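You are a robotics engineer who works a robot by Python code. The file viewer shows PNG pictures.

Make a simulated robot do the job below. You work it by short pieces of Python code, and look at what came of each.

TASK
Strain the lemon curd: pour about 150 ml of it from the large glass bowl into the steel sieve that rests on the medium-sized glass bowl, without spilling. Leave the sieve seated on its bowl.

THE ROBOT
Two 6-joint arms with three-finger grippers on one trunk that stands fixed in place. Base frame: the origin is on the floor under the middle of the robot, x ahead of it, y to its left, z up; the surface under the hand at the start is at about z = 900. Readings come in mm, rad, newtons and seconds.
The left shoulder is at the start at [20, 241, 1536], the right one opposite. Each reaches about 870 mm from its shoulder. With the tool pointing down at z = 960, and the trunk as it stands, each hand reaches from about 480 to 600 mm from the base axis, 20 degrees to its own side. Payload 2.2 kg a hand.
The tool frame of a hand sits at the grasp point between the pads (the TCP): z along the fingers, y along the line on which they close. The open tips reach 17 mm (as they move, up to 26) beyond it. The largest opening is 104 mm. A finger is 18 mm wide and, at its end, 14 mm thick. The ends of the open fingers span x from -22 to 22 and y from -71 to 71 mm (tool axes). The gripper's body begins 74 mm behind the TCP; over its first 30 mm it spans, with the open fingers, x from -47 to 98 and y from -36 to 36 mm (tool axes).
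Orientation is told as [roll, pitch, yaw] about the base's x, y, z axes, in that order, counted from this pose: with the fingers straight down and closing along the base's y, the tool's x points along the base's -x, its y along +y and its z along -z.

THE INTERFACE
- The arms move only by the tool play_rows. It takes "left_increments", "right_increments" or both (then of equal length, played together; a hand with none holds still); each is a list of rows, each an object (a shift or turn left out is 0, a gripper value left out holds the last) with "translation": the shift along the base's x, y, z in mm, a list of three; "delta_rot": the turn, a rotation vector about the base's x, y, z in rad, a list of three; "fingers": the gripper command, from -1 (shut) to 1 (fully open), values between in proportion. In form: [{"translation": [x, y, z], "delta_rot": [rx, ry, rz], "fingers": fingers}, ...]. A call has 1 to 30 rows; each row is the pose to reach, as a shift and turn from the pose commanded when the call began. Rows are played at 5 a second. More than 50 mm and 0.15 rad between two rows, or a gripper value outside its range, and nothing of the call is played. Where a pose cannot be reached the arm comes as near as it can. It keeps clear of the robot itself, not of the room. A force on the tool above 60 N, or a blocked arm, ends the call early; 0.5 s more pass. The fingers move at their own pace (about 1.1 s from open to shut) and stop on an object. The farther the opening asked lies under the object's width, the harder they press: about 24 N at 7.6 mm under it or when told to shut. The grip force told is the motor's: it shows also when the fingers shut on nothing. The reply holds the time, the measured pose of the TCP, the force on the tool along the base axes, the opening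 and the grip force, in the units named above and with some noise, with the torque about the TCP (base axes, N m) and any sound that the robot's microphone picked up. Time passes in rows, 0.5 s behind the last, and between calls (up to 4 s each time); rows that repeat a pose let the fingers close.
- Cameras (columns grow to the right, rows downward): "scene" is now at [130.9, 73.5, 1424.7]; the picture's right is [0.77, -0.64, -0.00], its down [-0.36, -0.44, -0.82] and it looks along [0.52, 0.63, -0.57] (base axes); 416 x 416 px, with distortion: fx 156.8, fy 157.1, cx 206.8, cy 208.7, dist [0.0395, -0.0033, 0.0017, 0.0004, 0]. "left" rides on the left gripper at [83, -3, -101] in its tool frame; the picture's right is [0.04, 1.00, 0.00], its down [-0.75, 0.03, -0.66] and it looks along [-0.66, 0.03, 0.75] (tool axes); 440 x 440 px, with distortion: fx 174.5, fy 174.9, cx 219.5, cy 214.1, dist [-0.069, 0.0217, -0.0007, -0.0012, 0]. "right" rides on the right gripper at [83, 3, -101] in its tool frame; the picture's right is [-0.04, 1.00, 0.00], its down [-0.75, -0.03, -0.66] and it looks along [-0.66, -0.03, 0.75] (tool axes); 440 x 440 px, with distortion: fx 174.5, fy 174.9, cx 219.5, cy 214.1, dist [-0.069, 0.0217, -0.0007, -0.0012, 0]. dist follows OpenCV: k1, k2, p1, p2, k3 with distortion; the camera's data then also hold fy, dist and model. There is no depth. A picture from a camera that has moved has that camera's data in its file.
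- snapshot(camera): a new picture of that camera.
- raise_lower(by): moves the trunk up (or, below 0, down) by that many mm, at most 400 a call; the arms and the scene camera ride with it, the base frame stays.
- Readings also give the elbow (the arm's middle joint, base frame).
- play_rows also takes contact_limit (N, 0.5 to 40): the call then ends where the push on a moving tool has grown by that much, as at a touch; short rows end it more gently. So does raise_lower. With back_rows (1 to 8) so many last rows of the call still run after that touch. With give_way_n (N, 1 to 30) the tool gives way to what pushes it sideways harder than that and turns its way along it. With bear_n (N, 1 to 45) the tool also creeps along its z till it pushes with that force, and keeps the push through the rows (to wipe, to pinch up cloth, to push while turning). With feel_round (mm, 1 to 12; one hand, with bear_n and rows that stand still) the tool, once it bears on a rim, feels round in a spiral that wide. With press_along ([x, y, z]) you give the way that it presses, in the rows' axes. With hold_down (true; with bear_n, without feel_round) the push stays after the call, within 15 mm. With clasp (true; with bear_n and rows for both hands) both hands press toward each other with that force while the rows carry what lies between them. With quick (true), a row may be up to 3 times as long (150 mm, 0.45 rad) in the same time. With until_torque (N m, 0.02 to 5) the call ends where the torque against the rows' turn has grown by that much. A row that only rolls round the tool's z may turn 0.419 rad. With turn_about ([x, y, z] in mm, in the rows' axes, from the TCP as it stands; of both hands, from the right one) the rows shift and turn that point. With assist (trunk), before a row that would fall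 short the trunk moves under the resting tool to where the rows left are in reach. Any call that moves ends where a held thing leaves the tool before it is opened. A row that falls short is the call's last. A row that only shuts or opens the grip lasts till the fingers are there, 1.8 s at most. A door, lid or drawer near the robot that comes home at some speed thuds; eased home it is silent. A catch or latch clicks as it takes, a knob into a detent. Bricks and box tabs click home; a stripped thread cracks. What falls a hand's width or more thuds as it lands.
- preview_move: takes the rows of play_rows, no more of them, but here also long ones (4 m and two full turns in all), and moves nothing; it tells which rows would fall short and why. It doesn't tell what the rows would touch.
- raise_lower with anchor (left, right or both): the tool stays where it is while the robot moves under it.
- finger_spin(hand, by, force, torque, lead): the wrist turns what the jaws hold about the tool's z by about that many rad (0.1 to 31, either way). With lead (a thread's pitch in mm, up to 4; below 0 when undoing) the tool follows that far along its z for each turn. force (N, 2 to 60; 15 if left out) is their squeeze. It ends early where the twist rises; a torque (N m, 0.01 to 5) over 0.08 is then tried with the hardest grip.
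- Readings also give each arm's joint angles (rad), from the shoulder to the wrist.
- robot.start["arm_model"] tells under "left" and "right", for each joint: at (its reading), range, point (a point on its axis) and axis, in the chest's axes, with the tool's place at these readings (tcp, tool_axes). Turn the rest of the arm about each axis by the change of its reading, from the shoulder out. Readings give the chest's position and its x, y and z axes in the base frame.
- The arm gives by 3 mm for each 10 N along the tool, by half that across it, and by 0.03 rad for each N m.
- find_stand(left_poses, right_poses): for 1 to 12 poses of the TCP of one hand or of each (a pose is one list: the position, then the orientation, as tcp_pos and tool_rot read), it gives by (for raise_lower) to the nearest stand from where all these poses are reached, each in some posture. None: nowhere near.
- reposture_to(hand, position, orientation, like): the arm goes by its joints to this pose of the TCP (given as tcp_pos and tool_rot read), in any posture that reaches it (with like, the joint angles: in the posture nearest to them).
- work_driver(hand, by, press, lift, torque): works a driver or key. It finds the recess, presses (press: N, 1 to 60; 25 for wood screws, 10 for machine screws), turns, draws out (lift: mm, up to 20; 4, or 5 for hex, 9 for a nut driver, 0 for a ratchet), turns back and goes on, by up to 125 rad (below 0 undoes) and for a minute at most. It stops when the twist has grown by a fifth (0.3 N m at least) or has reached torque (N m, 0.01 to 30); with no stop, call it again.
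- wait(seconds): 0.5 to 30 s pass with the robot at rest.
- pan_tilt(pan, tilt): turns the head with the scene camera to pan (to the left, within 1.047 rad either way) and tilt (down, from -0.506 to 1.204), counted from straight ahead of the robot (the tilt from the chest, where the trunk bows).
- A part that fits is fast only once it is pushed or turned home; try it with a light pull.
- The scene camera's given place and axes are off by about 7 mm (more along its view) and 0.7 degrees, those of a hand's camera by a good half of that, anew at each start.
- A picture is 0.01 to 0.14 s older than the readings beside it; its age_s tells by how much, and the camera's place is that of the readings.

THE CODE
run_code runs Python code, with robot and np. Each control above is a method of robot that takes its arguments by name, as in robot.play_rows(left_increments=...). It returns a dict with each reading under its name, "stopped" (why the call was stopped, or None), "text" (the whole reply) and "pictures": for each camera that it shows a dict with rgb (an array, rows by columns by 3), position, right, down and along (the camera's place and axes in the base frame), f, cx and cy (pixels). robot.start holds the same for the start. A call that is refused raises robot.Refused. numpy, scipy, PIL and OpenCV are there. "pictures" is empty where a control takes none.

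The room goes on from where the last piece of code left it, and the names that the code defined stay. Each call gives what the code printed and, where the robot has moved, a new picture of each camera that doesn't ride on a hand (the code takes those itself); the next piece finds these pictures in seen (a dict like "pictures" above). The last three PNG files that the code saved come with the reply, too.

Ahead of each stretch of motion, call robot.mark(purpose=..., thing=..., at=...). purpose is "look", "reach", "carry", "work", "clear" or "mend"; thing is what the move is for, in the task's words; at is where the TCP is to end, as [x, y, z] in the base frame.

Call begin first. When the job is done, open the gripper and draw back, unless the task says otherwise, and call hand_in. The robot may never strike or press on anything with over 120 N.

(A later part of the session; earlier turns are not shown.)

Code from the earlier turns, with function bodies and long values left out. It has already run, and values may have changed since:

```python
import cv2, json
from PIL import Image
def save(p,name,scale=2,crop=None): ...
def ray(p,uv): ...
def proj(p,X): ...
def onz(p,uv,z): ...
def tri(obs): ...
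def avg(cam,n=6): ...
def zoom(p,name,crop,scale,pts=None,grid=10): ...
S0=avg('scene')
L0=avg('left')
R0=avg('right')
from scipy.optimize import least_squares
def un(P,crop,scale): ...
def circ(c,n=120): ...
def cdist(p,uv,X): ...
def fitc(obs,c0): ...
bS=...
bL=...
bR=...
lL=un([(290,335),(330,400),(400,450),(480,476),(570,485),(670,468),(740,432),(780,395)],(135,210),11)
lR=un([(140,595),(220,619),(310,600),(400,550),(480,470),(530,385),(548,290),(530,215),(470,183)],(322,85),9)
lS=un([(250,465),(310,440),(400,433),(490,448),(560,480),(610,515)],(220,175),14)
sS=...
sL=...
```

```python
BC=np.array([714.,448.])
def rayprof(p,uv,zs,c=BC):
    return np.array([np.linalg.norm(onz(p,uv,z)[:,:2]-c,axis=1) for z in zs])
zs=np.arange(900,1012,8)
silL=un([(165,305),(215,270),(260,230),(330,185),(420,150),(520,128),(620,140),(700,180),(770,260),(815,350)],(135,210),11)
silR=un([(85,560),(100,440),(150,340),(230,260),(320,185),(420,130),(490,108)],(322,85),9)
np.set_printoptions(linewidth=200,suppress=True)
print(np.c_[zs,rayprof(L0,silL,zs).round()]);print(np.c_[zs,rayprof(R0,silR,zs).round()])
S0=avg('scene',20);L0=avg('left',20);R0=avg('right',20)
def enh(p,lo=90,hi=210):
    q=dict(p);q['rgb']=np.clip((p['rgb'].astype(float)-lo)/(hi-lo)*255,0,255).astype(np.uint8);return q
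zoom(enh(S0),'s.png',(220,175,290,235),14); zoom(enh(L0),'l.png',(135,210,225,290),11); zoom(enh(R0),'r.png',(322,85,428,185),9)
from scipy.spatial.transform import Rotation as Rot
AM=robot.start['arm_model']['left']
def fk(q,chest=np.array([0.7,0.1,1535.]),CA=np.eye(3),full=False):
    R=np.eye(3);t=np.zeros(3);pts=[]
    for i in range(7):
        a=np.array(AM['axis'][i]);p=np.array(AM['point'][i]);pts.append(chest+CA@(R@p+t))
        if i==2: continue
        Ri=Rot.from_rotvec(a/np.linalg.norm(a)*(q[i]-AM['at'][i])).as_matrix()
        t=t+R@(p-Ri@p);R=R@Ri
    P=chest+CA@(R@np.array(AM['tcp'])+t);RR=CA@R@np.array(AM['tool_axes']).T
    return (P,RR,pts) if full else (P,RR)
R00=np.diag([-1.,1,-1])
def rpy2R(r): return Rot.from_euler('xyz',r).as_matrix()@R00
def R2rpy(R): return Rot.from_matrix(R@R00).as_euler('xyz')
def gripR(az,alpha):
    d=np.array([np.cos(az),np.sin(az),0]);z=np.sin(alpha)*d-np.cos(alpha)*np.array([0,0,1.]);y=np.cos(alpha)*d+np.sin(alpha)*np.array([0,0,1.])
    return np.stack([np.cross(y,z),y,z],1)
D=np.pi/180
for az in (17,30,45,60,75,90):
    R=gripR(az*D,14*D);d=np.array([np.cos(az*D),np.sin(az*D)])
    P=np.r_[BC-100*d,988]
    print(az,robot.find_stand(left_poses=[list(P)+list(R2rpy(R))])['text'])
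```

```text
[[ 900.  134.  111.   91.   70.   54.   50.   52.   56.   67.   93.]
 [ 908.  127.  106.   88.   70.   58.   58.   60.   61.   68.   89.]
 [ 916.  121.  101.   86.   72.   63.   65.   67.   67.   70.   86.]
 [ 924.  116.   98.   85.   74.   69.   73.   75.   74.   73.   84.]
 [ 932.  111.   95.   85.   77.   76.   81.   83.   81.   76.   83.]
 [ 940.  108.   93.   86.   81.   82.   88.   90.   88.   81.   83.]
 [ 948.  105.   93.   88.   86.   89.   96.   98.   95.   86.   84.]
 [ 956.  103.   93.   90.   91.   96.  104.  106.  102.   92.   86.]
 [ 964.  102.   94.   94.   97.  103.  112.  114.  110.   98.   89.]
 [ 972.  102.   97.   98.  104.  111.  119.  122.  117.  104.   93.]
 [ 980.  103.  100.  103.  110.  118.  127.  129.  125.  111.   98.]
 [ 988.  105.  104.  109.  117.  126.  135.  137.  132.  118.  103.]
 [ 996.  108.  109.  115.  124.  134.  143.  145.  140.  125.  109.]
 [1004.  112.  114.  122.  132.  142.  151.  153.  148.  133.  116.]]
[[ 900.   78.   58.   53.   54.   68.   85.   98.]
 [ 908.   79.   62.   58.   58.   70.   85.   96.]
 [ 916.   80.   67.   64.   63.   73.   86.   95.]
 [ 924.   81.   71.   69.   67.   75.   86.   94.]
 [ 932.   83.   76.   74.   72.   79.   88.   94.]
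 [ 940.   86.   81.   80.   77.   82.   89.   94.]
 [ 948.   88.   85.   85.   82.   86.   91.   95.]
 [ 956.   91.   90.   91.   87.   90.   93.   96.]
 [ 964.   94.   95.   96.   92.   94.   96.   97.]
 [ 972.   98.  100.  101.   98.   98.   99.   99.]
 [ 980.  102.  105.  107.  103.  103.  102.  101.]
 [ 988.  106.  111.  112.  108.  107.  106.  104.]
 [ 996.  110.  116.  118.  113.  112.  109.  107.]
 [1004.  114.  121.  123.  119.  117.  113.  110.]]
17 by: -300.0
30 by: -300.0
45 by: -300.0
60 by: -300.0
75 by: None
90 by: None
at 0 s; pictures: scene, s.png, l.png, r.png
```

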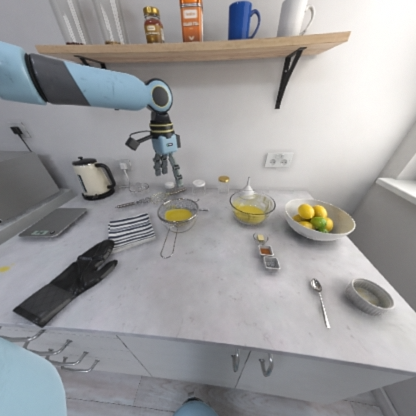

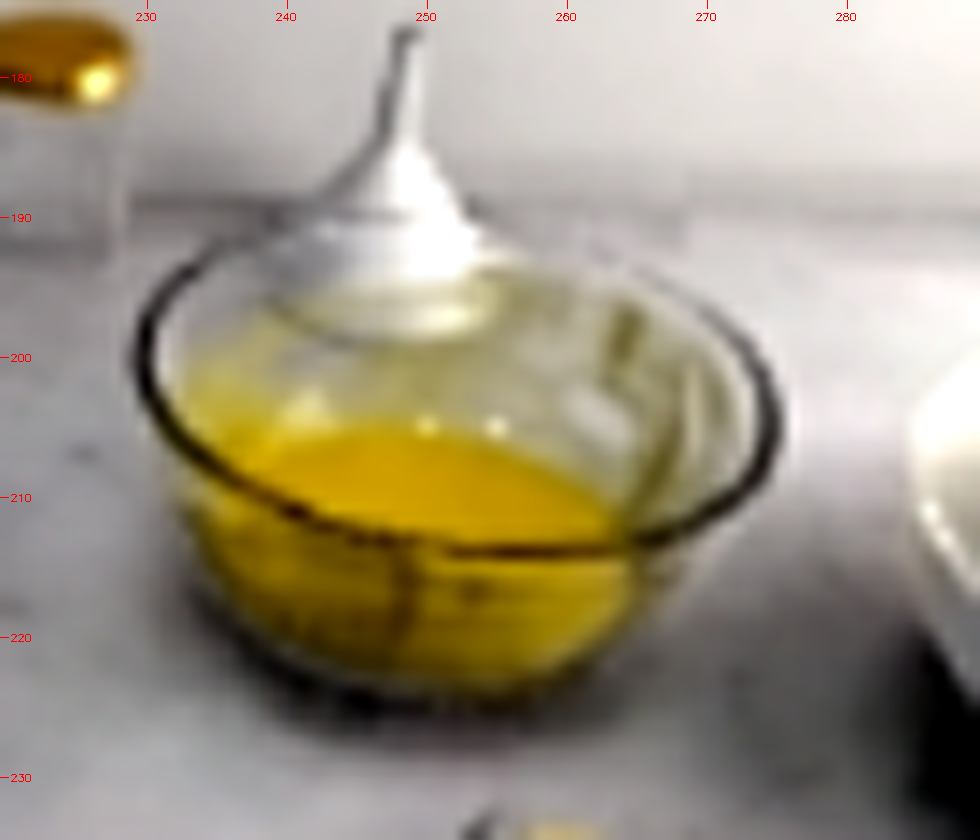

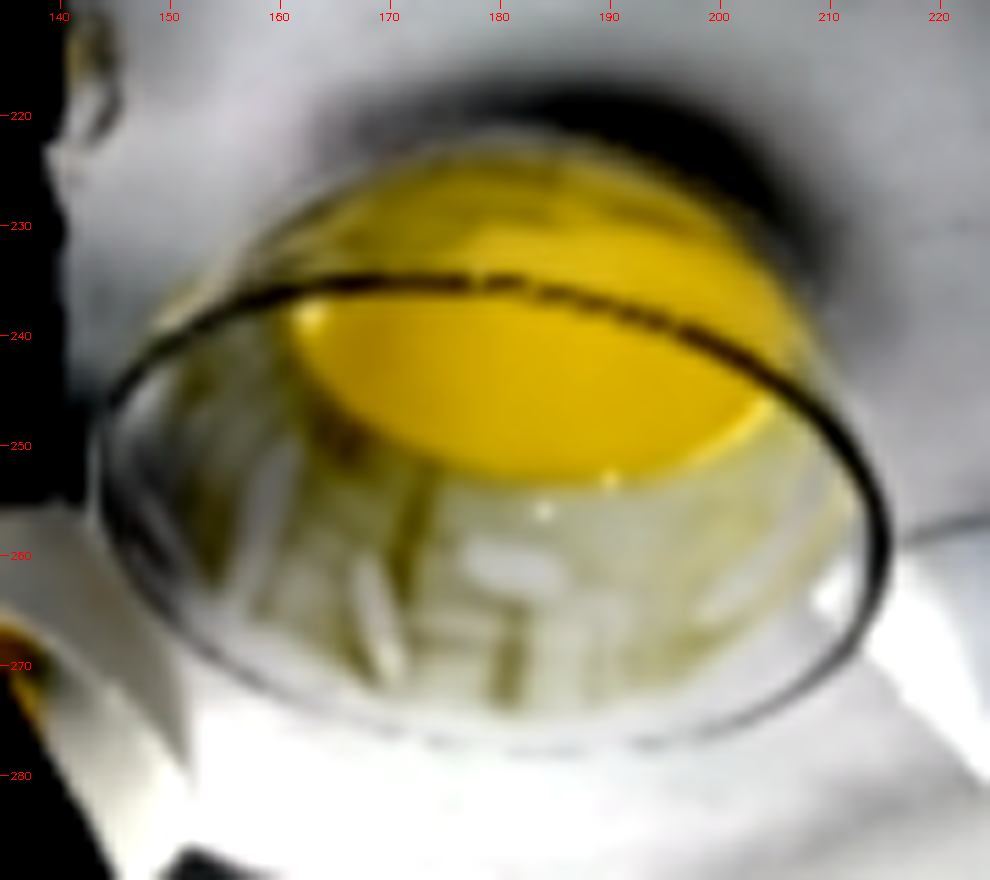

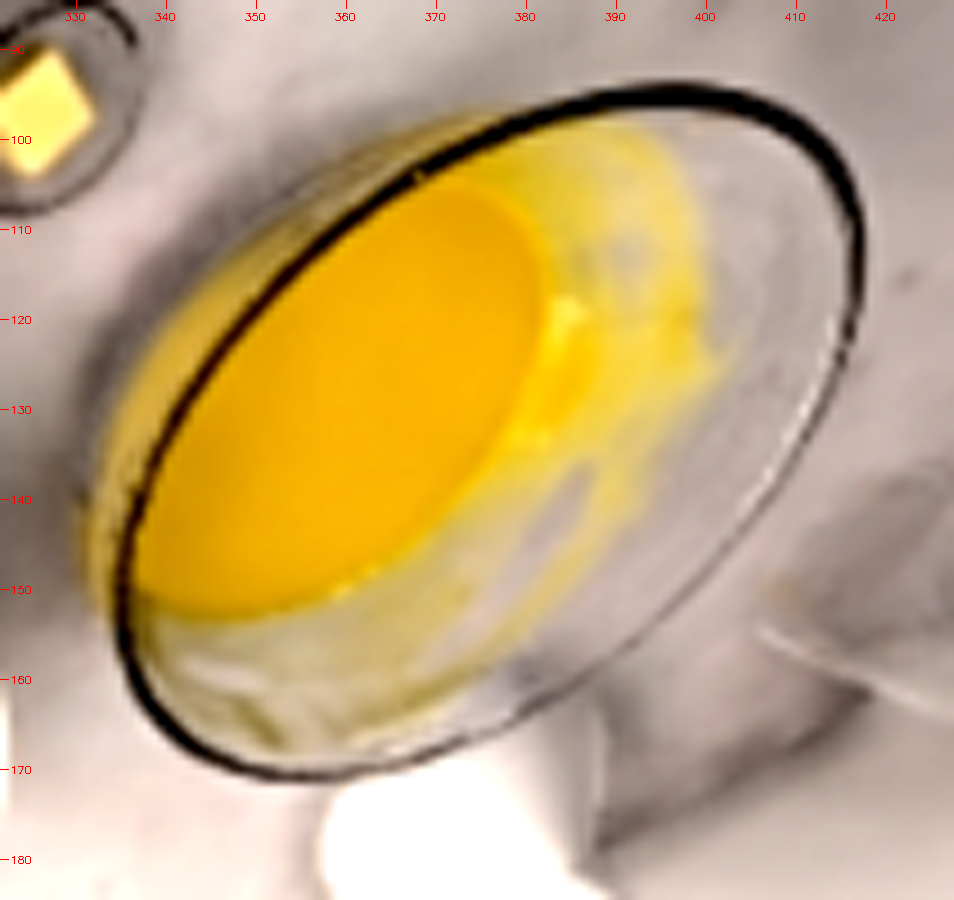

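```python
from scipy.interpolate import PchipInterpolator
from scipy.optimize import brentq
pz=np.array([5,12,20,35,50,65,80,95,112.]);pr=np.array([52,58.5,65,75.6,84,90.5,96,100,103.3])
def vol(theta,pz=pz,pr=pr,head=0):
    f=PchipInterpolator(pz,pr);z=np.linspace(pz[0],pz[-1],400);r=f(z)
    x0=pr[-1]-(pz[-1]-z)/np.tan(theta)-head/np.sin(theta)
    u=np.clip(x0/r,-1,1);A=r*r*(np.arccos(u)-u*np.sqrt(1-u*u));return np.trapezoid(A,z)/1000 if hasattr(np,'trapezoid') else np.trapz(A,z)/1000
print([(t,round(vol(t*D)),round(vol(t*D,head=3))) for t in range(40,72,2)])
lo=np.array([r[0] for r in AM['range']]);hi=np.array([r[1] for r in AM['range']]);idx=[0,1,3,4,5,6]
def ik(P,R,q0,chest,CA=np.eye(3)):
    def f(x):
        q=np.zeros(7);q[idx]=x;p,r=fk(q,chest,CA)
        return np.r_[p-P,200*Rot.from_matrix(r@R.T).as_rotvec()]
    r=least_squares(f,np.clip(np.array(q0)[idx],lo[idx]+1e-3,hi[idx]-1e-3),bounds=(lo[idx],hi[idx]));q=np.zeros(7);q[idx]=r.x
    return q,np.linalg.norm(r.fun)
SV=np.array([412.,628.]);Z=np.array([0,0,1.])
def dv(az): return np.array([np.cos(az),np.sin(az),0])
def pose_from_lip(lip,az,th,alpha=15*D,off=(205,24)):
    d=dv(az);ax=np.cross(Z,d);Rt=Rot.from_rotvec(ax*th).as_matrix()
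    return lip-Rt@(off[0]*d+off[1]*Z),Rt@gripR(az,alpha)
for dz in (-150,-220,-300):
  ch=np.array([0.7,0.1,1535.+dz]);print('dz',dz)
  for az in (0,17,45,60):
    P,R=pose_from_lip(np.r_[BC,1012]+105*dv(az*D),az*D,0)
    q,e=ik(P,R,[0.8,0.5,0,0.8,0.3,-1.4,0],ch);print(' grip',az,P.round(),q.round(2),round(e,1),fk(q,ch,full=True)[2][3].round())
  for az in (-60,-45,-30,0,60,90,105,120,135,150):
    out=[]
    q=np.array([0.3,0.9,0,1.3,1.0,-1.4,0])
    for th in (0,30,45,65):
        P,R=pose_from_lip(np.r_[SV,1120-th*1.2]-10*dv(az*D),az*D,th*D)
        q,e=ik(P,R,q,ch);out.append((q[idx].round(2).tolist(),round(e)))
    print('  pour',az,out[0],out[2],out[3],fk(q,ch,full=True)[2][3].round())
```

```text
[(40, 503, 569), (42, 439, 502), (44, 382, 441), (46, 329, 385), (48, 281, 334), (50, 238, 287), (52, 199, 245), (54, 164, 206), (56, 132, 171), (58, 104, 140), (60, 79, 112), (62, 57, 87), (64, 39, 66), (66, 25, 47), (68, 15, 33), (70, 8, 22)]
dz -150
 grip 0 [614. 448. 988.] [ 0.72  0.39  0.    1.    0.35 -1.49 -1.78] 0.0 [ 251.  373. 1166.]
 grip 17 [618. 419. 988.] [ 0.7   0.31  0.    1.06  0.21 -1.52 -1.43] 0.0 [ 255.  347. 1156.]
 grip 45 [643. 377. 988.] [ 0.82  0.17  0.    0.88 -0.04 -1.51 -0.9 ] 0.0 [ 289.  300. 1178.]
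 grip 60 [664. 361. 988.] [ 0.99  0.12  0.    0.58 -0.15 -1.42 -0.61] 0.0 [ 321.  281. 1223.]
  pour -60 ([-0.1, 1.48, 0.97, 1.62, -1.37, -3.0], 69) ([-0.48, 1.92, 1.25, 1.53, -1.36, -2.79], 0) ([-0.69, 2.17, 1.41, 1.46, -1.43, -2.47], 0) [ 168.  523. 1516.]
  pour -45 ([-0.16, 1.49, 0.86, 1.8, -1.45, -3.0], 35) ([-0.3, 1.78, 1.34, 1.41, -1.62, -2.54], 0) ([-0.74, 2.21, 1.35, 1.64, -1.55, -2.34], 0) [ 181.  517. 1515.]
  pour -30 ([-0.41, 1.56, 0.78, 2.14, -1.45, -3.0], 59) ([-0.03, 1.57, 1.42, 1.23, -1.96, -2.31], 3) ([-0.79, 2.23, 1.28, 1.82, -1.66, -2.21], 0) [ 190.  512. 1512.]
  pour 0 ([-0.39, 1.57, 1.21, 1.89, -1.47, -2.03], 139) ([-0.14, 1.66, 1.51, 1.64, -2.01, -1.63], 15) ([-0.85, 2.24, 1.17, 2.2, -1.83, -1.89], 0) [ 201.  509. 1503.]
  pour 60 ([-0.31, 1.57, 2.34, 1.1, -1.45, 0.32], 9) ([0.22, 1.32, 1.67, 1.86, -1.99, -0.25], 0) ([0.2, 1.36, 1.4, 2.1, -2.01, -0.37], 48) [  65.  576. 1320.]
  pour 90 ([0.2, 0.76, 2.06, 0.67, -2.01, 0.26], 42) ([0.46, 1.06, 1.59, 1.64, -1.96, 0.26], 0) ([0.52, 1.1, 1.22, 1.9, -2.01, 0.06], 6) [ 124.  547. 1265.]
  pour 105 ([0.39, 0.55, 1.8, 0.39, -2.01, 0.27], 55) ([0.55, 0.97, 1.52, 1.49, -1.91, 0.44], 0) ([0.5, 1.12, 1.23, 1.89, -1.83, 0.22], 0) [ 119.  549. 1268.]
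  pour 120 ([0.7, 0.37, 1.32, 0.03, -2.01, 0.29], 43) ([0.62, 0.91, 1.43, 1.34, -1.85, 0.6], 0) ([0.41, 1.18, 1.29, 1.92, -1.57, 0.38], 0) [ 101.  558. 1277.]
  pour 135 ([0.98, 0.35, 0.88, -0.04, -2.01, 0.46], 3) ([0.69, 0.87, 1.34, 1.19, -1.78, 0.75], 0) ([0.32, 1.24, 1.35, 1.91, -1.32, 0.57], 0) [  83.  566. 1290.]
  pour 150 ([1.34, 0.38, 0.18, -0.12, -1.66, 0.66], 12) ([0.76, 0.85, 1.25, 1.05, -1.7, 0.89], 0) ([0.22, 1.31, 1.41, 1.86, -1.08, 0.79], 0) [  69.  573. 1307.]
dz -220
 grip 0 [614. 448. 988.] [ 0.76  0.42  0.    1.13  0.37 -1.67 -1.75] 0.0 [ 259.  381. 1111.]
 grip 17 [618. 419. 988.] [ 0.76  0.34  0.    1.18  0.22 -1.7  -1.42] 0.0 [ 265.  354. 1101.]
 grip 45 [643. 377. 988.] [ 0.86  0.18  0.    1.03 -0.04 -1.69 -0.92] 0.0 [ 297.  304. 1120.]
 grip 60 [664. 361. 988.] [ 0.99  0.12  0.    0.79 -0.14 -1.63 -0.64] 0.0 [ 322.  284. 1155.]
  pour -60 ([0.06, 1.53, 0.95, 1.6, -1.54, -3.0], 67) ([-0.33, 1.95, 1.23, 1.52, -1.5, -2.87], 0) ([-0.53, 2.18, 1.41, 1.45, -1.56, -2.58], 0) [ 145.  523. 1469.]
  pour -45 ([0.05, 1.53, 0.82, 1.71, -1.65, -3.0], 35) ([-0.17, 1.84, 1.33, 1.42, -1.75, -2.61], 0) ([-0.58, 2.21, 1.35, 1.61, -1.68, -2.43], 0) [ 158.  516. 1470.]
  pour -30 ([-0.1, 1.57, 0.72, 1.93, -1.7, -2.97], 67) ([0.01, 1.71, 1.41, 1.35, -2.01, -2.34], 2) ([-0.63, 2.23, 1.28, 1.78, -1.8, -2.28], 0) [ 168.  512. 1468.]
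  pour 0 ([-0.08, 1.57, 1.21, 1.75, -1.78, -1.95], 149) ([-0.16, 1.84, 1.47, 1.81, -2.01, -1.68], 23) ([-0.7, 2.24, 1.17, 2.14, -1.99, -1.91], 0) [ 181.  509. 1460.]
  pour 60 ([-0.06, 1.57, 2.36, 1.28, -1.66, 0.27], 15) ([0.3, 1.44, 1.69, 2.02, -2.01, -0.18], 9) ([0.21, 1.51, 1.42, 2.28, -2.01, -0.33], 56) [  54.  583. 1300.]
  pour 90 ([0.28, 0.98, 2.14, 0.97, -2.01, 0.41], 55) ([0.58, 1.12, 1.62, 1.74, -2.01, 0.36], 11) ([0.59, 1.17, 1.28, 2.01, -2.01, 0.19], 17) [ 119.  558. 1223.]
  pour 105 ([0.41, 0.79, 1.94, 0.77, -2.01, 0.46], 77) ([0.69, 1.0, 1.53, 1.55, -2.01, 0.54], 7) ([0.69, 1.11, 1.22, 1.88, -1.95, 0.35], 0) [ 140.  549. 1217.]
  pour 120 ([0.75, 0.41, 1.41, 0.08, -2.01, 0.28], 79) ([0.81, 0.9, 1.42, 1.33, -2.01, 0.66], 0) ([0.61, 1.17, 1.29, 1.87, -1.71, 0.51], 0) [ 121.  557. 1223.]
  pour 135 ([1.24, 0.34, 0.58, -0.14, -2.01, 0.41], 26) ([0.87, 0.86, 1.32, 1.16, -1.93, 0.79], 0) ([0.52, 1.24, 1.35, 1.85, -1.47, 0.68], 0) [ 102.  565. 1233.]
  pour 150 ([1.45, 0.38, 0.18, -0.17, -1.78, 0.64], 8) ([0.93, 0.83, 1.22, 1.0, -1.85, 0.91], 0) ([0.42, 1.31, 1.41, 1.78, -1.25, 0.9], 0) [  84.  572. 1247.]
dz -300
 grip 0 [614. 448. 988.] [ 0.87  0.44  0.    1.2   0.37 -1.84 -1.73] 0.0 [ 277.  387. 1058.]
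 grip 17 [618. 419. 988.] [ 0.86  0.35  0.    1.25  0.22 -1.87 -1.42] 0.0 [ 285.  359. 1049.]
 grip 45 [643. 377. 988.] [ 0.96  0.19  0.    1.11 -0.05 -1.86 -0.95] 0.0 [ 314.  306. 1067.]
 grip 60 [664. 361. 988.] [ 1.07  0.13  0.    0.89 -0.15 -1.81 -0.68] 0.0 [ 334.  285. 1099.]
  pour -60 ([0.25, 1.58, 0.94, 1.57, -1.71, -3.0], 65) ([-0.28, 2.06, 1.14, 1.61, -1.59, -2.98], 0) ([-0.41, 2.24, 1.35, 1.49, -1.65, -2.72], 0) [ 132.  511. 1418.]
  pour -45 ([0.31, 1.57, 0.81, 1.59, -1.84, -3.0], 26) ([-0.15, 1.99, 1.24, 1.54, -1.8, -2.71], 0) ([-0.46, 2.26, 1.28, 1.62, -1.79, -2.57], 0) [ 145.  505. 1418.]
  pour -30 ([0.32, 1.57, 0.76, 1.62, -1.95, -2.88], 64) ([-0.02, 1.91, 1.34, 1.53, -2.0, -2.41], 0) ([-0.51, 2.28, 1.22, 1.76, -1.93, -2.4], 0) [ 156.  501. 1416.]
  pour 0 ([0.21, 1.61, 1.26, 1.68, -2.01, -1.87], 144) ([-0.15, 2.02, 1.39, 1.93, -2.01, -1.76], 37) ([-0.52, 2.28, 1.21, 2.08, -2.01, -1.92], 36) [ 158.  501. 1415.]
  pour 60 ([0.24, 1.57, 2.35, 1.49, -1.85, 0.21], 11) ([-0.07, 2.04, 1.58, 2.5, -1.75, -0.49], 0) ([-0.48, 2.18, 1.11, 2.86, -2.01, -0.82], 13) [ 138.  521. 1397.]
  pour 90 ([0.41, 1.15, 2.17, 1.22, -2.01, 0.51], 68) ([0.7, 1.19, 1.64, 1.86, -2.01, 0.47], 33) ([0.72, 1.23, 1.33, 2.09, -2.01, 0.35], 35) [ 120.  564. 1168.]
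  pour 105 ([0.49, 0.98, 2.01, 1.05, -2.01, 0.59], 96) ([0.81, 1.06, 1.56, 1.65, -2.01, 0.65], 30) ([0.86, 1.12, 1.25, 1.89, -2.01, 0.5], 13) [ 153.  550. 1162.]
  pour 120 ([0.66, 0.74, 1.73, 0.71, -2.01, 0.56], 110) ([0.91, 0.95, 1.46, 1.42, -2.01, 0.76], 24) ([0.92, 1.09, 1.22, 1.73, -1.93, 0.63], 0) [ 166.  545. 1163.]
  pour 135 ([1.55, 0.33, 0.24, -0.24, -2.01, 0.39], 31) ([1.84, 0.63, 0.03, 0.36, -1.94, 0.24], 61) ([1.83, 0.82, 0.03, 0.7, -1.99, 0.13], 68) [ 238.  491. 1326.]
  pour 150 ([1.58, 0.38, 0.18, -0.22, -1.88, 0.6], 10) ([1.17, 0.78, 1.14, 0.88, -2.01, 0.89], 1) ([0.79, 1.18, 1.35, 1.58, -1.56, 0.99], 0) [ 135.  558. 1165.]
at 0 s; pictures: none, as the robot has not moved
```

```python
for dz in (0,-50,-80,-110):
  ch=np.array([0.7,0.1,1535.+dz]);print('dz',dz)
  for az in (17,35,45,55):
    P,R=pose_from_lip(np.r_[BC,1012]+105*dv(az*D),az*D,0)
    q,e=ik(P,R,[0.8,0.5,0,0.8,0.3,-1.4,0],ch);
    q2,e2=ik(P-70*R[:,2],R,q,ch);q3,e3=ik(P+100*Z,R,q,ch);print(' grip',az,P.round(),q.round(2),round(e,1),q2.round(2),q3.round(2))
  for az in (90,105,120,135):
    out=[]
    q=np.array([0.3,0.9,0,1.3,1.0,-1.4,0])
    for th,zl in ((20,1090),(35,1060),(45,1045),(56,1030)):
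        P,R=pose_from_lip(np.r_[SV,zl]-20*dv(az*D),az*D,th*D)
        q,e=ik(P,R,q,ch);out.append((q[idx].round(2).tolist(),round(e)))
    print('  pour',az,*out)
st=robot.start
P0=np.array(st['left_tcp_pos']);R0_=rpy2R(st['left_tool_rot'])
for az in (17,45):
    P,R=pose_from_lip(np.r_[BC,1012]+105*dv(az*D),az*D,0)
    rows=[dict(translation=list(P-k*R[:,2]-P0),delta_rot=list(Rot.from_matrix(R@R0_.T).as_rotvec())) for k in (120,80,40,20,0)]
    print(robot.preview_move(left_increments=rows)['text'])
    for up in (0,20,50,100): print(up,robot.find_stand(left_poses=[list(P+up*Z)+list(R2rpy(R))])['text'])
```

```text
dz 0
 grip 17 [618. 419. 988.] [ 0.92  0.25  0.    0.18  0.16 -0.86 -1.54] 1.1 [ 0.62  0.29  0.    0.94  0.2  -1.33 -1.44] [ 0.69  0.29  0.    0.92  0.19 -1.37 -1.45]
 grip 35 [632. 391. 988.] [ 0.93  0.18  0.    0.18 -0.02 -0.87 -1.08] 8.0 [ 0.69  0.19  0.    0.85  0.02 -1.33 -1.07] [ 0.76  0.21  0.    0.84  0.03 -1.37 -1.09]
 grip 45 [643. 377. 988.] [ 0.94  0.15  0.    0.18 -0.1  -0.88 -0.84] 16.9 [ 0.78  0.14  0.    0.71 -0.07 -1.29 -0.86] [ 0.83  0.16  0.    0.71 -0.05 -1.34 -0.89]
 grip 55 [657. 366. 988.] [ 0.95  0.12  0.    0.18 -0.15 -0.88 -0.62] 29.0 [ 0.93  0.1   0.    0.42 -0.15 -1.19 -0.64] [ 0.97  0.13  0.    0.46 -0.13 -1.26 -0.68]
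  pour 90 ([0.2, 0.62, 1.74, 0.74, -1.9, 0.14], 0) ([0.2, 0.8, 1.61, 1.16, -1.78, 0.11], 0) ([0.22, 0.87, 1.47, 1.39, -1.75, 0.01], 0) ([0.29, 0.9, 1.24, 1.56, -1.8, -0.14], 0)
  pour 105 ([0.37, 0.52, 1.53, 0.6, -1.89, 0.27], 0) ([0.34, 0.7, 1.47, 1.03, -1.75, 0.27], 0) ([0.31, 0.81, 1.38, 1.3, -1.67, 0.2], 0) ([0.31, 0.89, 1.22, 1.55, -1.64, 0.05], 0)
  pour 120 ([0.55, 0.47, 1.27, 0.5, -1.81, 0.4], 0) ([0.47, 0.65, 1.3, 0.92, -1.68, 0.42], 0) ([0.4, 0.77, 1.28, 1.2, -1.58, 0.37], 0) ([0.34, 0.88, 1.2, 1.51, -1.48, 0.24], 0)
  pour 135 ([0.74, 0.45, 0.93, 0.41, -1.68, 0.53], 0) ([0.6, 0.62, 1.11, 0.81, -1.59, 0.55], 0) ([0.49, 0.74, 1.17, 1.1, -1.48, 0.53], 0) ([0.36, 0.87, 1.18, 1.44, -1.33, 0.44], 0)
dz -50
 grip 17 [618. 419. 988.] [ 0.72  0.27  0.    0.71  0.18 -1.2  -1.47] 0.0 [ 0.62  0.31  0.    1.1   0.21 -1.48 -1.42] [ 0.7   0.31  0.    1.06  0.21 -1.52 -1.43]
 grip 35 [632. 391. 988.] [ 0.8   0.19  0.    0.6   0.01 -1.18 -1.09] 0.0 [ 0.69  0.2   0.    1.02  0.03 -1.49 -1.07] [ 0.76  0.22  0.    0.99  0.04 -1.53 -1.09]
 grip 45 [643. 377. 988.] [ 0.94  0.15  0.    0.35 -0.08 -1.09 -0.87] 0.0 [ 0.76  0.15  0.    0.91 -0.06 -1.47 -0.88] [ 0.82  0.17  0.    0.88 -0.04 -1.51 -0.9 ]
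 grip 55 [657. 366. 988.] [ 1.02  0.12  0.    0.18 -0.16 -1.01 -0.64] 10.5 [ 0.86  0.11  0.    0.72 -0.13 -1.42 -0.68] [ 0.92  0.13  0.    0.71 -0.12 -1.46 -0.71]
  pour 90 ([0.25, 0.68, 1.82, 0.83, -2.0, 0.21], 0) ([0.25, 0.86, 1.68, 1.25, -1.84, 0.19], 0) ([0.26, 0.95, 1.54, 1.48, -1.79, 0.1], 0) ([0.31, 0.98, 1.33, 1.65, -1.83, -0.04], 0)
  pour 105 ([0.43, 0.56, 1.61, 0.66, -2.0, 0.32], 0) ([0.38, 0.76, 1.54, 1.1, -1.83, 0.35], 0) ([0.35, 0.87, 1.46, 1.37, -1.73, 0.29], 0) ([0.33, 0.96, 1.31, 1.62, -1.67, 0.15], 0)
  pour 120 ([0.59, 0.5, 1.35, 0.53, -1.93, 0.44], 0) ([0.51, 0.69, 1.38, 0.96, -1.78, 0.49], 0) ([0.44, 0.82, 1.36, 1.25, -1.65, 0.45], 0) ([0.36, 0.95, 1.29, 1.57, -1.52, 0.34], 0)
  pour 135 ([0.77, 0.48, 1.04, 0.43, -1.81, 0.56], 0) ([0.63, 0.65, 1.19, 0.84, -1.7, 0.61], 0) ([0.52, 0.78, 1.25, 1.13, -1.56, 0.61], 0) ([0.38, 0.94, 1.27, 1.48, -1.38, 0.54], 0)
dz -80
 grip 17 [618. 419. 988.] [ 0.7   0.29  0.    0.85  0.19 -1.31 -1.46] 0.0 [ 0.63  0.32  0.    1.17  0.22 -1.56 -1.41] [ 0.72  0.32  0.    1.12  0.21 -1.6  -1.43]
 grip 35 [632. 391. 988.] [ 0.77  0.2   0.    0.76  0.02 -1.3  -1.09] 0.0 [ 0.7   0.21  0.    1.1   0.04 -1.57 -1.07] [ 0.78  0.23  0.    1.05  0.04 -1.61 -1.09]
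 grip 45 [643. 377. 988.] [ 0.85  0.16  0.    0.61 -0.06 -1.26 -0.88] 0.0 [ 0.76  0.16  0.    0.99 -0.05 -1.56 -0.89] [ 0.83  0.18  0.    0.96 -0.04 -1.59 -0.91]
 grip 55 [657. 366. 988.] [ 1.07  0.12  0.    0.18 -0.16 -1.09 -0.65] 1.1 [ 0.86  0.11  0.    0.83 -0.13 -1.52 -0.69] [ 0.92  0.14  0.    0.8  -0.11 -1.55 -0.72]
  pour 90 ([0.27, 0.74, 1.86, 0.92, -2.01, 0.27], 6) ([0.28, 0.9, 1.71, 1.3, -1.88, 0.24], 0) ([0.29, 0.98, 1.57, 1.53, -1.82, 0.15], 0) ([0.33, 1.01, 1.36, 1.7, -1.85, 0.01], 0)
  pour 105 ([0.43, 0.61, 1.66, 0.74, -2.01, 0.37], 9) ([0.42, 0.78, 1.57, 1.14, -1.88, 0.39], 0) ([0.39, 0.9, 1.49, 1.4, -1.77, 0.34], 0) ([0.36, 1.0, 1.35, 1.66, -1.7, 0.2], 0)
  pour 120 ([0.63, 0.51, 1.39, 0.55, -2.0, 0.46], 0) ([0.55, 0.71, 1.41, 0.99, -1.84, 0.52], 0) ([0.48, 0.85, 1.39, 1.28, -1.7, 0.5], 0) ([0.38, 0.98, 1.33, 1.59, -1.55, 0.39], 0)
  pour 135 ([0.8, 0.49, 1.08, 0.43, -1.88, 0.57], 0) ([0.67, 0.67, 1.23, 0.85, -1.76, 0.64], 0) ([0.56, 0.81, 1.28, 1.15, -1.61, 0.65], 0) ([0.4, 0.97, 1.3, 1.5, -1.41, 0.59], 0)
dz -110
 grip 17 [618. 419. 988.] [ 0.69  0.3   0.    0.95  0.2  -1.41 -1.44] 0.0 [ 0.66  0.33  0.    1.23  0.23 -1.64 -1.4 ] [ 0.75  0.33  0.    1.17  0.22 -1.67 -1.42]
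 grip 35 [632. 391. 988.] [ 0.75  0.21  0.    0.87  0.03 -1.41 -1.09] 0.0 [ 0.72  0.22  0.    1.16  0.04 -1.65 -1.08] [ 0.8   0.23  0.    1.1   0.05 -1.68 -1.1 ]
 grip 45 [643. 377. 988.] [ 0.83  0.16  0.    0.75 -0.05 -1.38 -0.89] 0.0 [ 0.78  0.16  0.    1.06 -0.05 -1.64 -0.9 ] [ 0.86  0.18  0.    1.01 -0.04 -1.67 -0.92]
 grip 55 [657. 366. 988.] [ 0.95  0.13  0.    0.53 -0.13 -1.31 -0.69] 0.0 [ 0.86  0.12  0.    0.9  -0.12 -1.6  -0.71] [ 0.93  0.14  0.    0.87 -0.11 -1.63 -0.73]
  pour 90 ([0.29, 0.81, 1.91, 1.02, -2.01, 0.33], 12) ([0.33, 0.93, 1.73, 1.35, -1.92, 0.28], 0) ([0.33, 1.02, 1.59, 1.57, -1.86, 0.2], 0) ([0.37, 1.05, 1.39, 1.74, -1.88, 0.07], 0)
  pour 105 ([0.44, 0.67, 1.71, 0.84, -2.01, 0.43], 19) ([0.47, 0.8, 1.6, 1.17, -1.94, 0.43], 0) ([0.43, 0.93, 1.51, 1.44, -1.81, 0.38], 0) ([0.39, 1.03, 1.37, 1.69, -1.73, 0.25], 0)
  pour 120 ([0.64, 0.55, 1.44, 0.61, -2.01, 0.49], 11) ([0.59, 0.72, 1.44, 1.01, -1.89, 0.56], 0) ([0.52, 0.87, 1.42, 1.3, -1.75, 0.54], 0) ([0.42, 1.01, 1.35, 1.61, -1.59, 0.44], 0)
  pour 135 ([0.84, 0.5, 1.11, 0.44, -1.94, 0.58], 0) ([0.71, 0.68, 1.25, 0.86, -1.82, 0.67], 0) ([0.6, 0.82, 1.31, 1.16, -1.67, 0.69], 0) ([0.44, 1.0, 1.33, 1.51, -1.45, 0.63], 0)
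every row is in reach
0 by: -300.0
20 by: -300.0
50 by: -300.0
100 by: -200.0
left hand would fall short: row 4, 5 (row 4: the arm is stretched; short by 13.0 mm and 0.0 rad; the last pose is in reach with the trunk moved by -50.0 mm; with assist the robot looks for a place from which the rows are in reach)
0 by: -300.0
20 by: -300.0
50 by: -300.0
100 by: -200.0
at 0 s; pictures: scene
```

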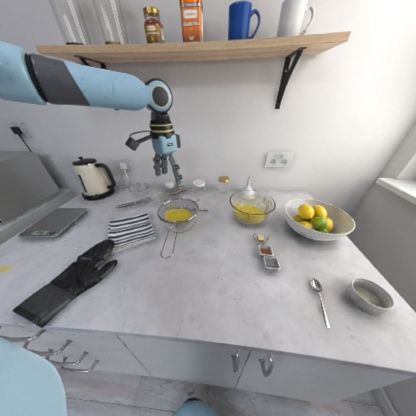

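```python
from scipy.spatial.transform import Slerp
LOG=[]
def show(r,keys=('time_s','stopped','left_tcp_pos','left_tool_rot','left_force','left_ft_torque','left_gripper_width','left_grasp_force','left_joint angles','chest position')):
    LOG.append(r)
    for k in keys: print(k,r.get(k))
AZG=30*D
PG,RG=pose_from_lip(np.r_[BC,1012]+105*dv(AZG),AZG,0)
PRE=PG-85*RG[:,2]
robot.mark(purpose='reach',thing='large glass bowl',at=[float(x) for x in PRE])
r=robot.raise_lower(by=-50);print(r['text'])
CP=np.array(r['left_tcp_pos']);CR=rpy2R(r['left_tool_rot'])
def mkrows(poses,fing=None):
    rows=[]
    for i,(P,R) in enumerate(poses):
        row=dict(translation=[float(x) for x in P-CP],delta_rot=[float(x) for x in Rot.from_matrix(R@CR.T).as_rotvec()])
        if fing is not None: row['fingers']=float(fing if np.isscalar(fing) else fing[i])
        rows.append(row)
    return rows
def play(poses,fing=None,**kw):
    global CP,CR
    r=robot.play_rows(left_increments=mkrows(poses,fing),**kw)
    if r['stopped']: CP=np.array(r['left_tcp_pos']);CR=rpy2R(r['left_tool_rot'])
    else: CP,CR=poses[-1][0].copy(),poses[-1][1].copy()
    return r
def ease(n): 
    t=np.arange(1,n+1)/n; return t*t*(3-2*t)
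def line(P1,R1,n,P0=None,R0=None):
    P0=CP if P0 is None else P0;R0=CR if R0 is None else R0
    rv=Rot.from_matrix(R1@R0.T).as_rotvec()
    return [(P0+(P1-P0)*s,Rot.from_rotvec(rv*s).as_matrix()@R0) for s in ease(n)]
ps=line(PRE,RG,14)
pv=robot.preview_move(left_increments=mkrows(ps))['text'];print(pv)
if 'every row' in pv and abs(CP[2]-1158)<15:
    r=play(ps,fing=1-1.0*ease(14));show(r)
    L1=avg('left',10);S1=avg('scene',10);R1=avg('right',10)
    zoom(L1,'l.png',(0,0,440,440),2.3,[proj(L1,circ([714,448,1011,105])),proj(L1,circ([714,448,935,75.6]))],grid=20)
    zoom(S1,'s.png',(190,130,310,250),8)
    zoom(R1,'r.png',(290,0,440,200),5)
```

```text
time_s: 1.3
left_tcp_pos: [354.7, 550.1, 1158.3]
left_tool_rot: [0.001, 0.0, 0.0]
left_force: [0.3, -0.1, 0.0]
left_ft_torque: [-0.01, -0.01, 0.01]
left_gripper_width: 104.3
left_grasp_force: 0.1
left_joint angles: [-0.148, 1.367, 0.0, 1.752, 1.342, -1.459, 0.18]
left_elbow: [40.9, 575.4, 1414.0]
right_tcp_pos: [628.8, 2.8, 1370.9]
right_tool_rot: [0.001, 0.0, -0.001]
right_force: [-0.2, -0.1, 0.1]
right_ft_torque: [0.02, -0.03, 0.02]
right_gripper_width: 104.0
right_grasp_force: 0.2
right_joint angles: [1.574, -0.382, 0.0, 0.293, 0.002, -1.868, 0.382]
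right_elbow: [342.1, -111.6, 1518.2]
trunk travel left (down, up): [-678.0, 64.0]
chest position: [0.6, -0.1, 1487.9]
chest axes: [[1.0, 0.0, -0.0012], [0.0, 1.0, -0.0002], [0.0012, 0.0002, 1.0]]
head pan, tilt: [0.88, 0.609]
every row is in reach
time_s 4.7
stopped None
left_tcp_pos [606.8, 387.6, 1067.7]
left_tool_rot [0.256, -0.003, -1.05]
left_force [0.1, -0.5, -0.6]
left_ft_torque [-0.01, 0.01, 0.03]
left_gripper_width 52.3
left_grasp_force 0.0
left_joint angles [0.648, 0.239, 0.0, 1.122, 0.096, -1.541, -1.162]
chest position [1.0, -0.2, 1487.8]
at 5 s; pictures: scene, l.png, s.png, r.png
```

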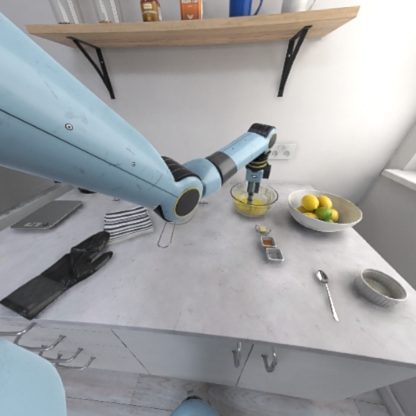

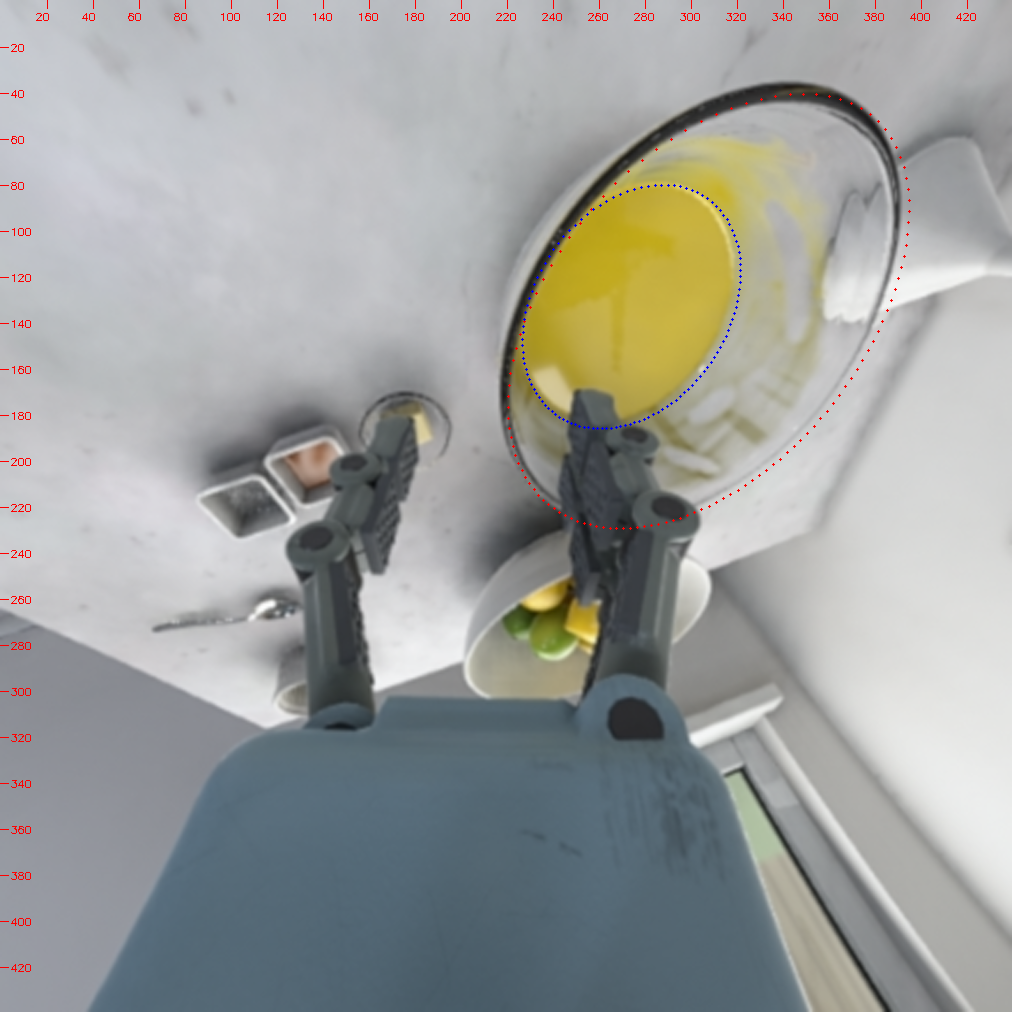

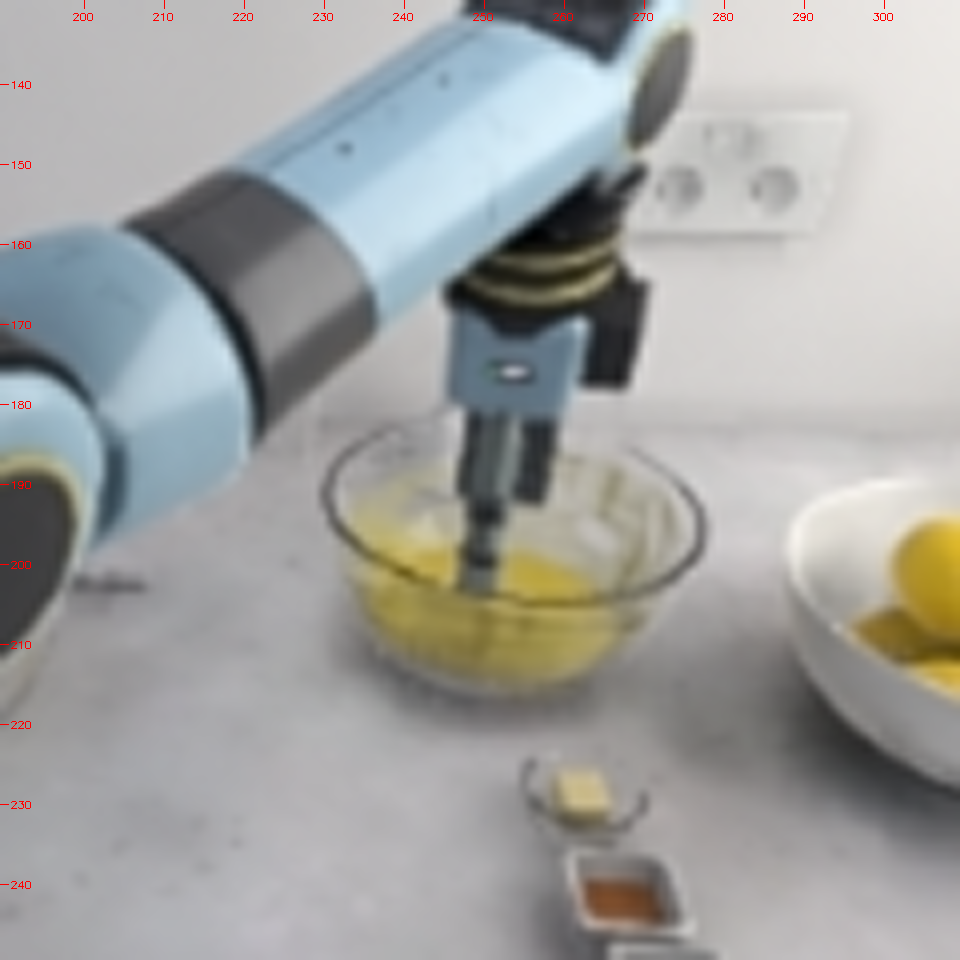

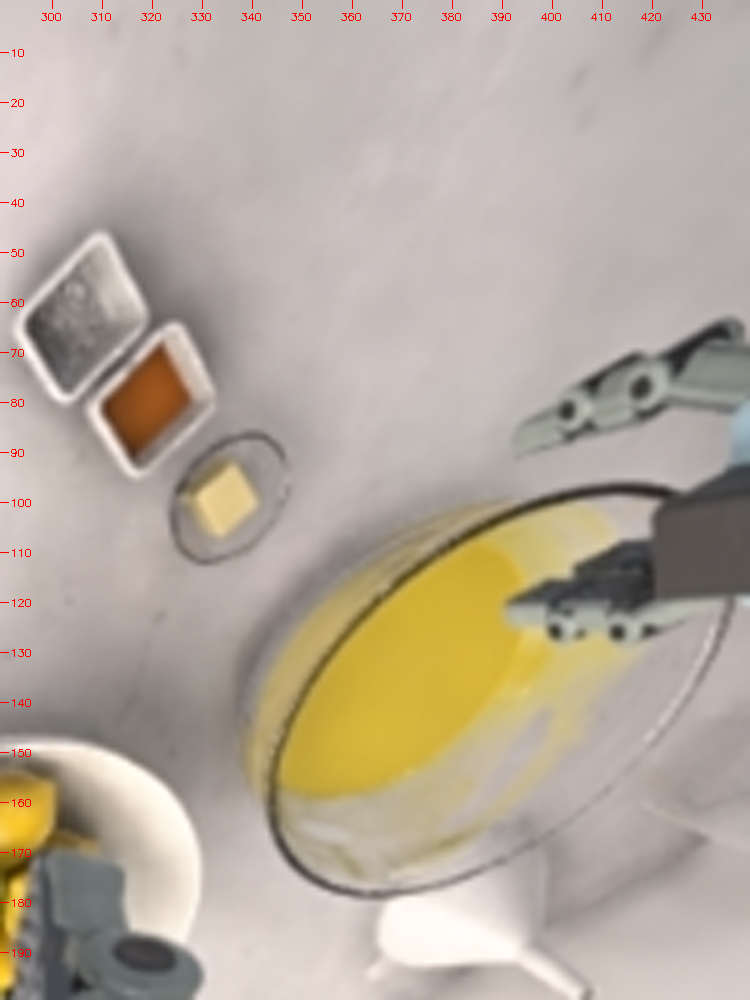

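```python
zoom(L1,'l.png',(205,25,405,235),5,grid=10)
zoom(enh(L1,20,160),'l2.png',(115,155,315,330),5,grid=10)
r=robot.wait(seconds=3);print(r['text']);W0=r
```

```text
time_s: 7.7
left_tcp_pos: [607.3, 387.6, 1067.7]
left_tool_rot: [0.256, -0.005, -1.05]
left_force: [-1.0, 0.0, -0.5]
left_mean force: [-0.02, -0.08, 0.06]
left_ft_torque: [0.0, 0.02, 0.02]
left_gripper_width: 52.3
left_grasp_force: 0.1
left_joint angles: [0.648, 0.239, 0.0, 1.121, 0.096, -1.539, -1.162]
left_elbow: [243.2, 322.4, 1239.4]
right_tcp_pos: [629.9, 3.4, 1368.6]
right_tool_rot: [0.001, 0.0, -0.001]
right_force: [0.0, 0.1, -0.2]
right_mean force: [0.12, 0.04, 0.05]
right_ft_torque: [-0.02, -0.01, 0.02]
right_gripper_width: 104.0
right_grasp_force: 0.1
right_joint angles: [1.573, -0.382, 0.0, 0.295, 0.0, -1.868, 0.382]
right_elbow: [342.1, -111.6, 1518.2]
trunk travel left (down, up): [-678.0, 64.0]
chest position: [1.0, -0.2, 1487.8]
chest axes: [[1.0, 0.0, -0.0015], [0.0, 1.0, -0.0002], [0.0015, 0.0002, 1.0]]
head pan, tilt: [0.88, 0.609]
at 8 s; pictures: scene, l.png, l2.png
```

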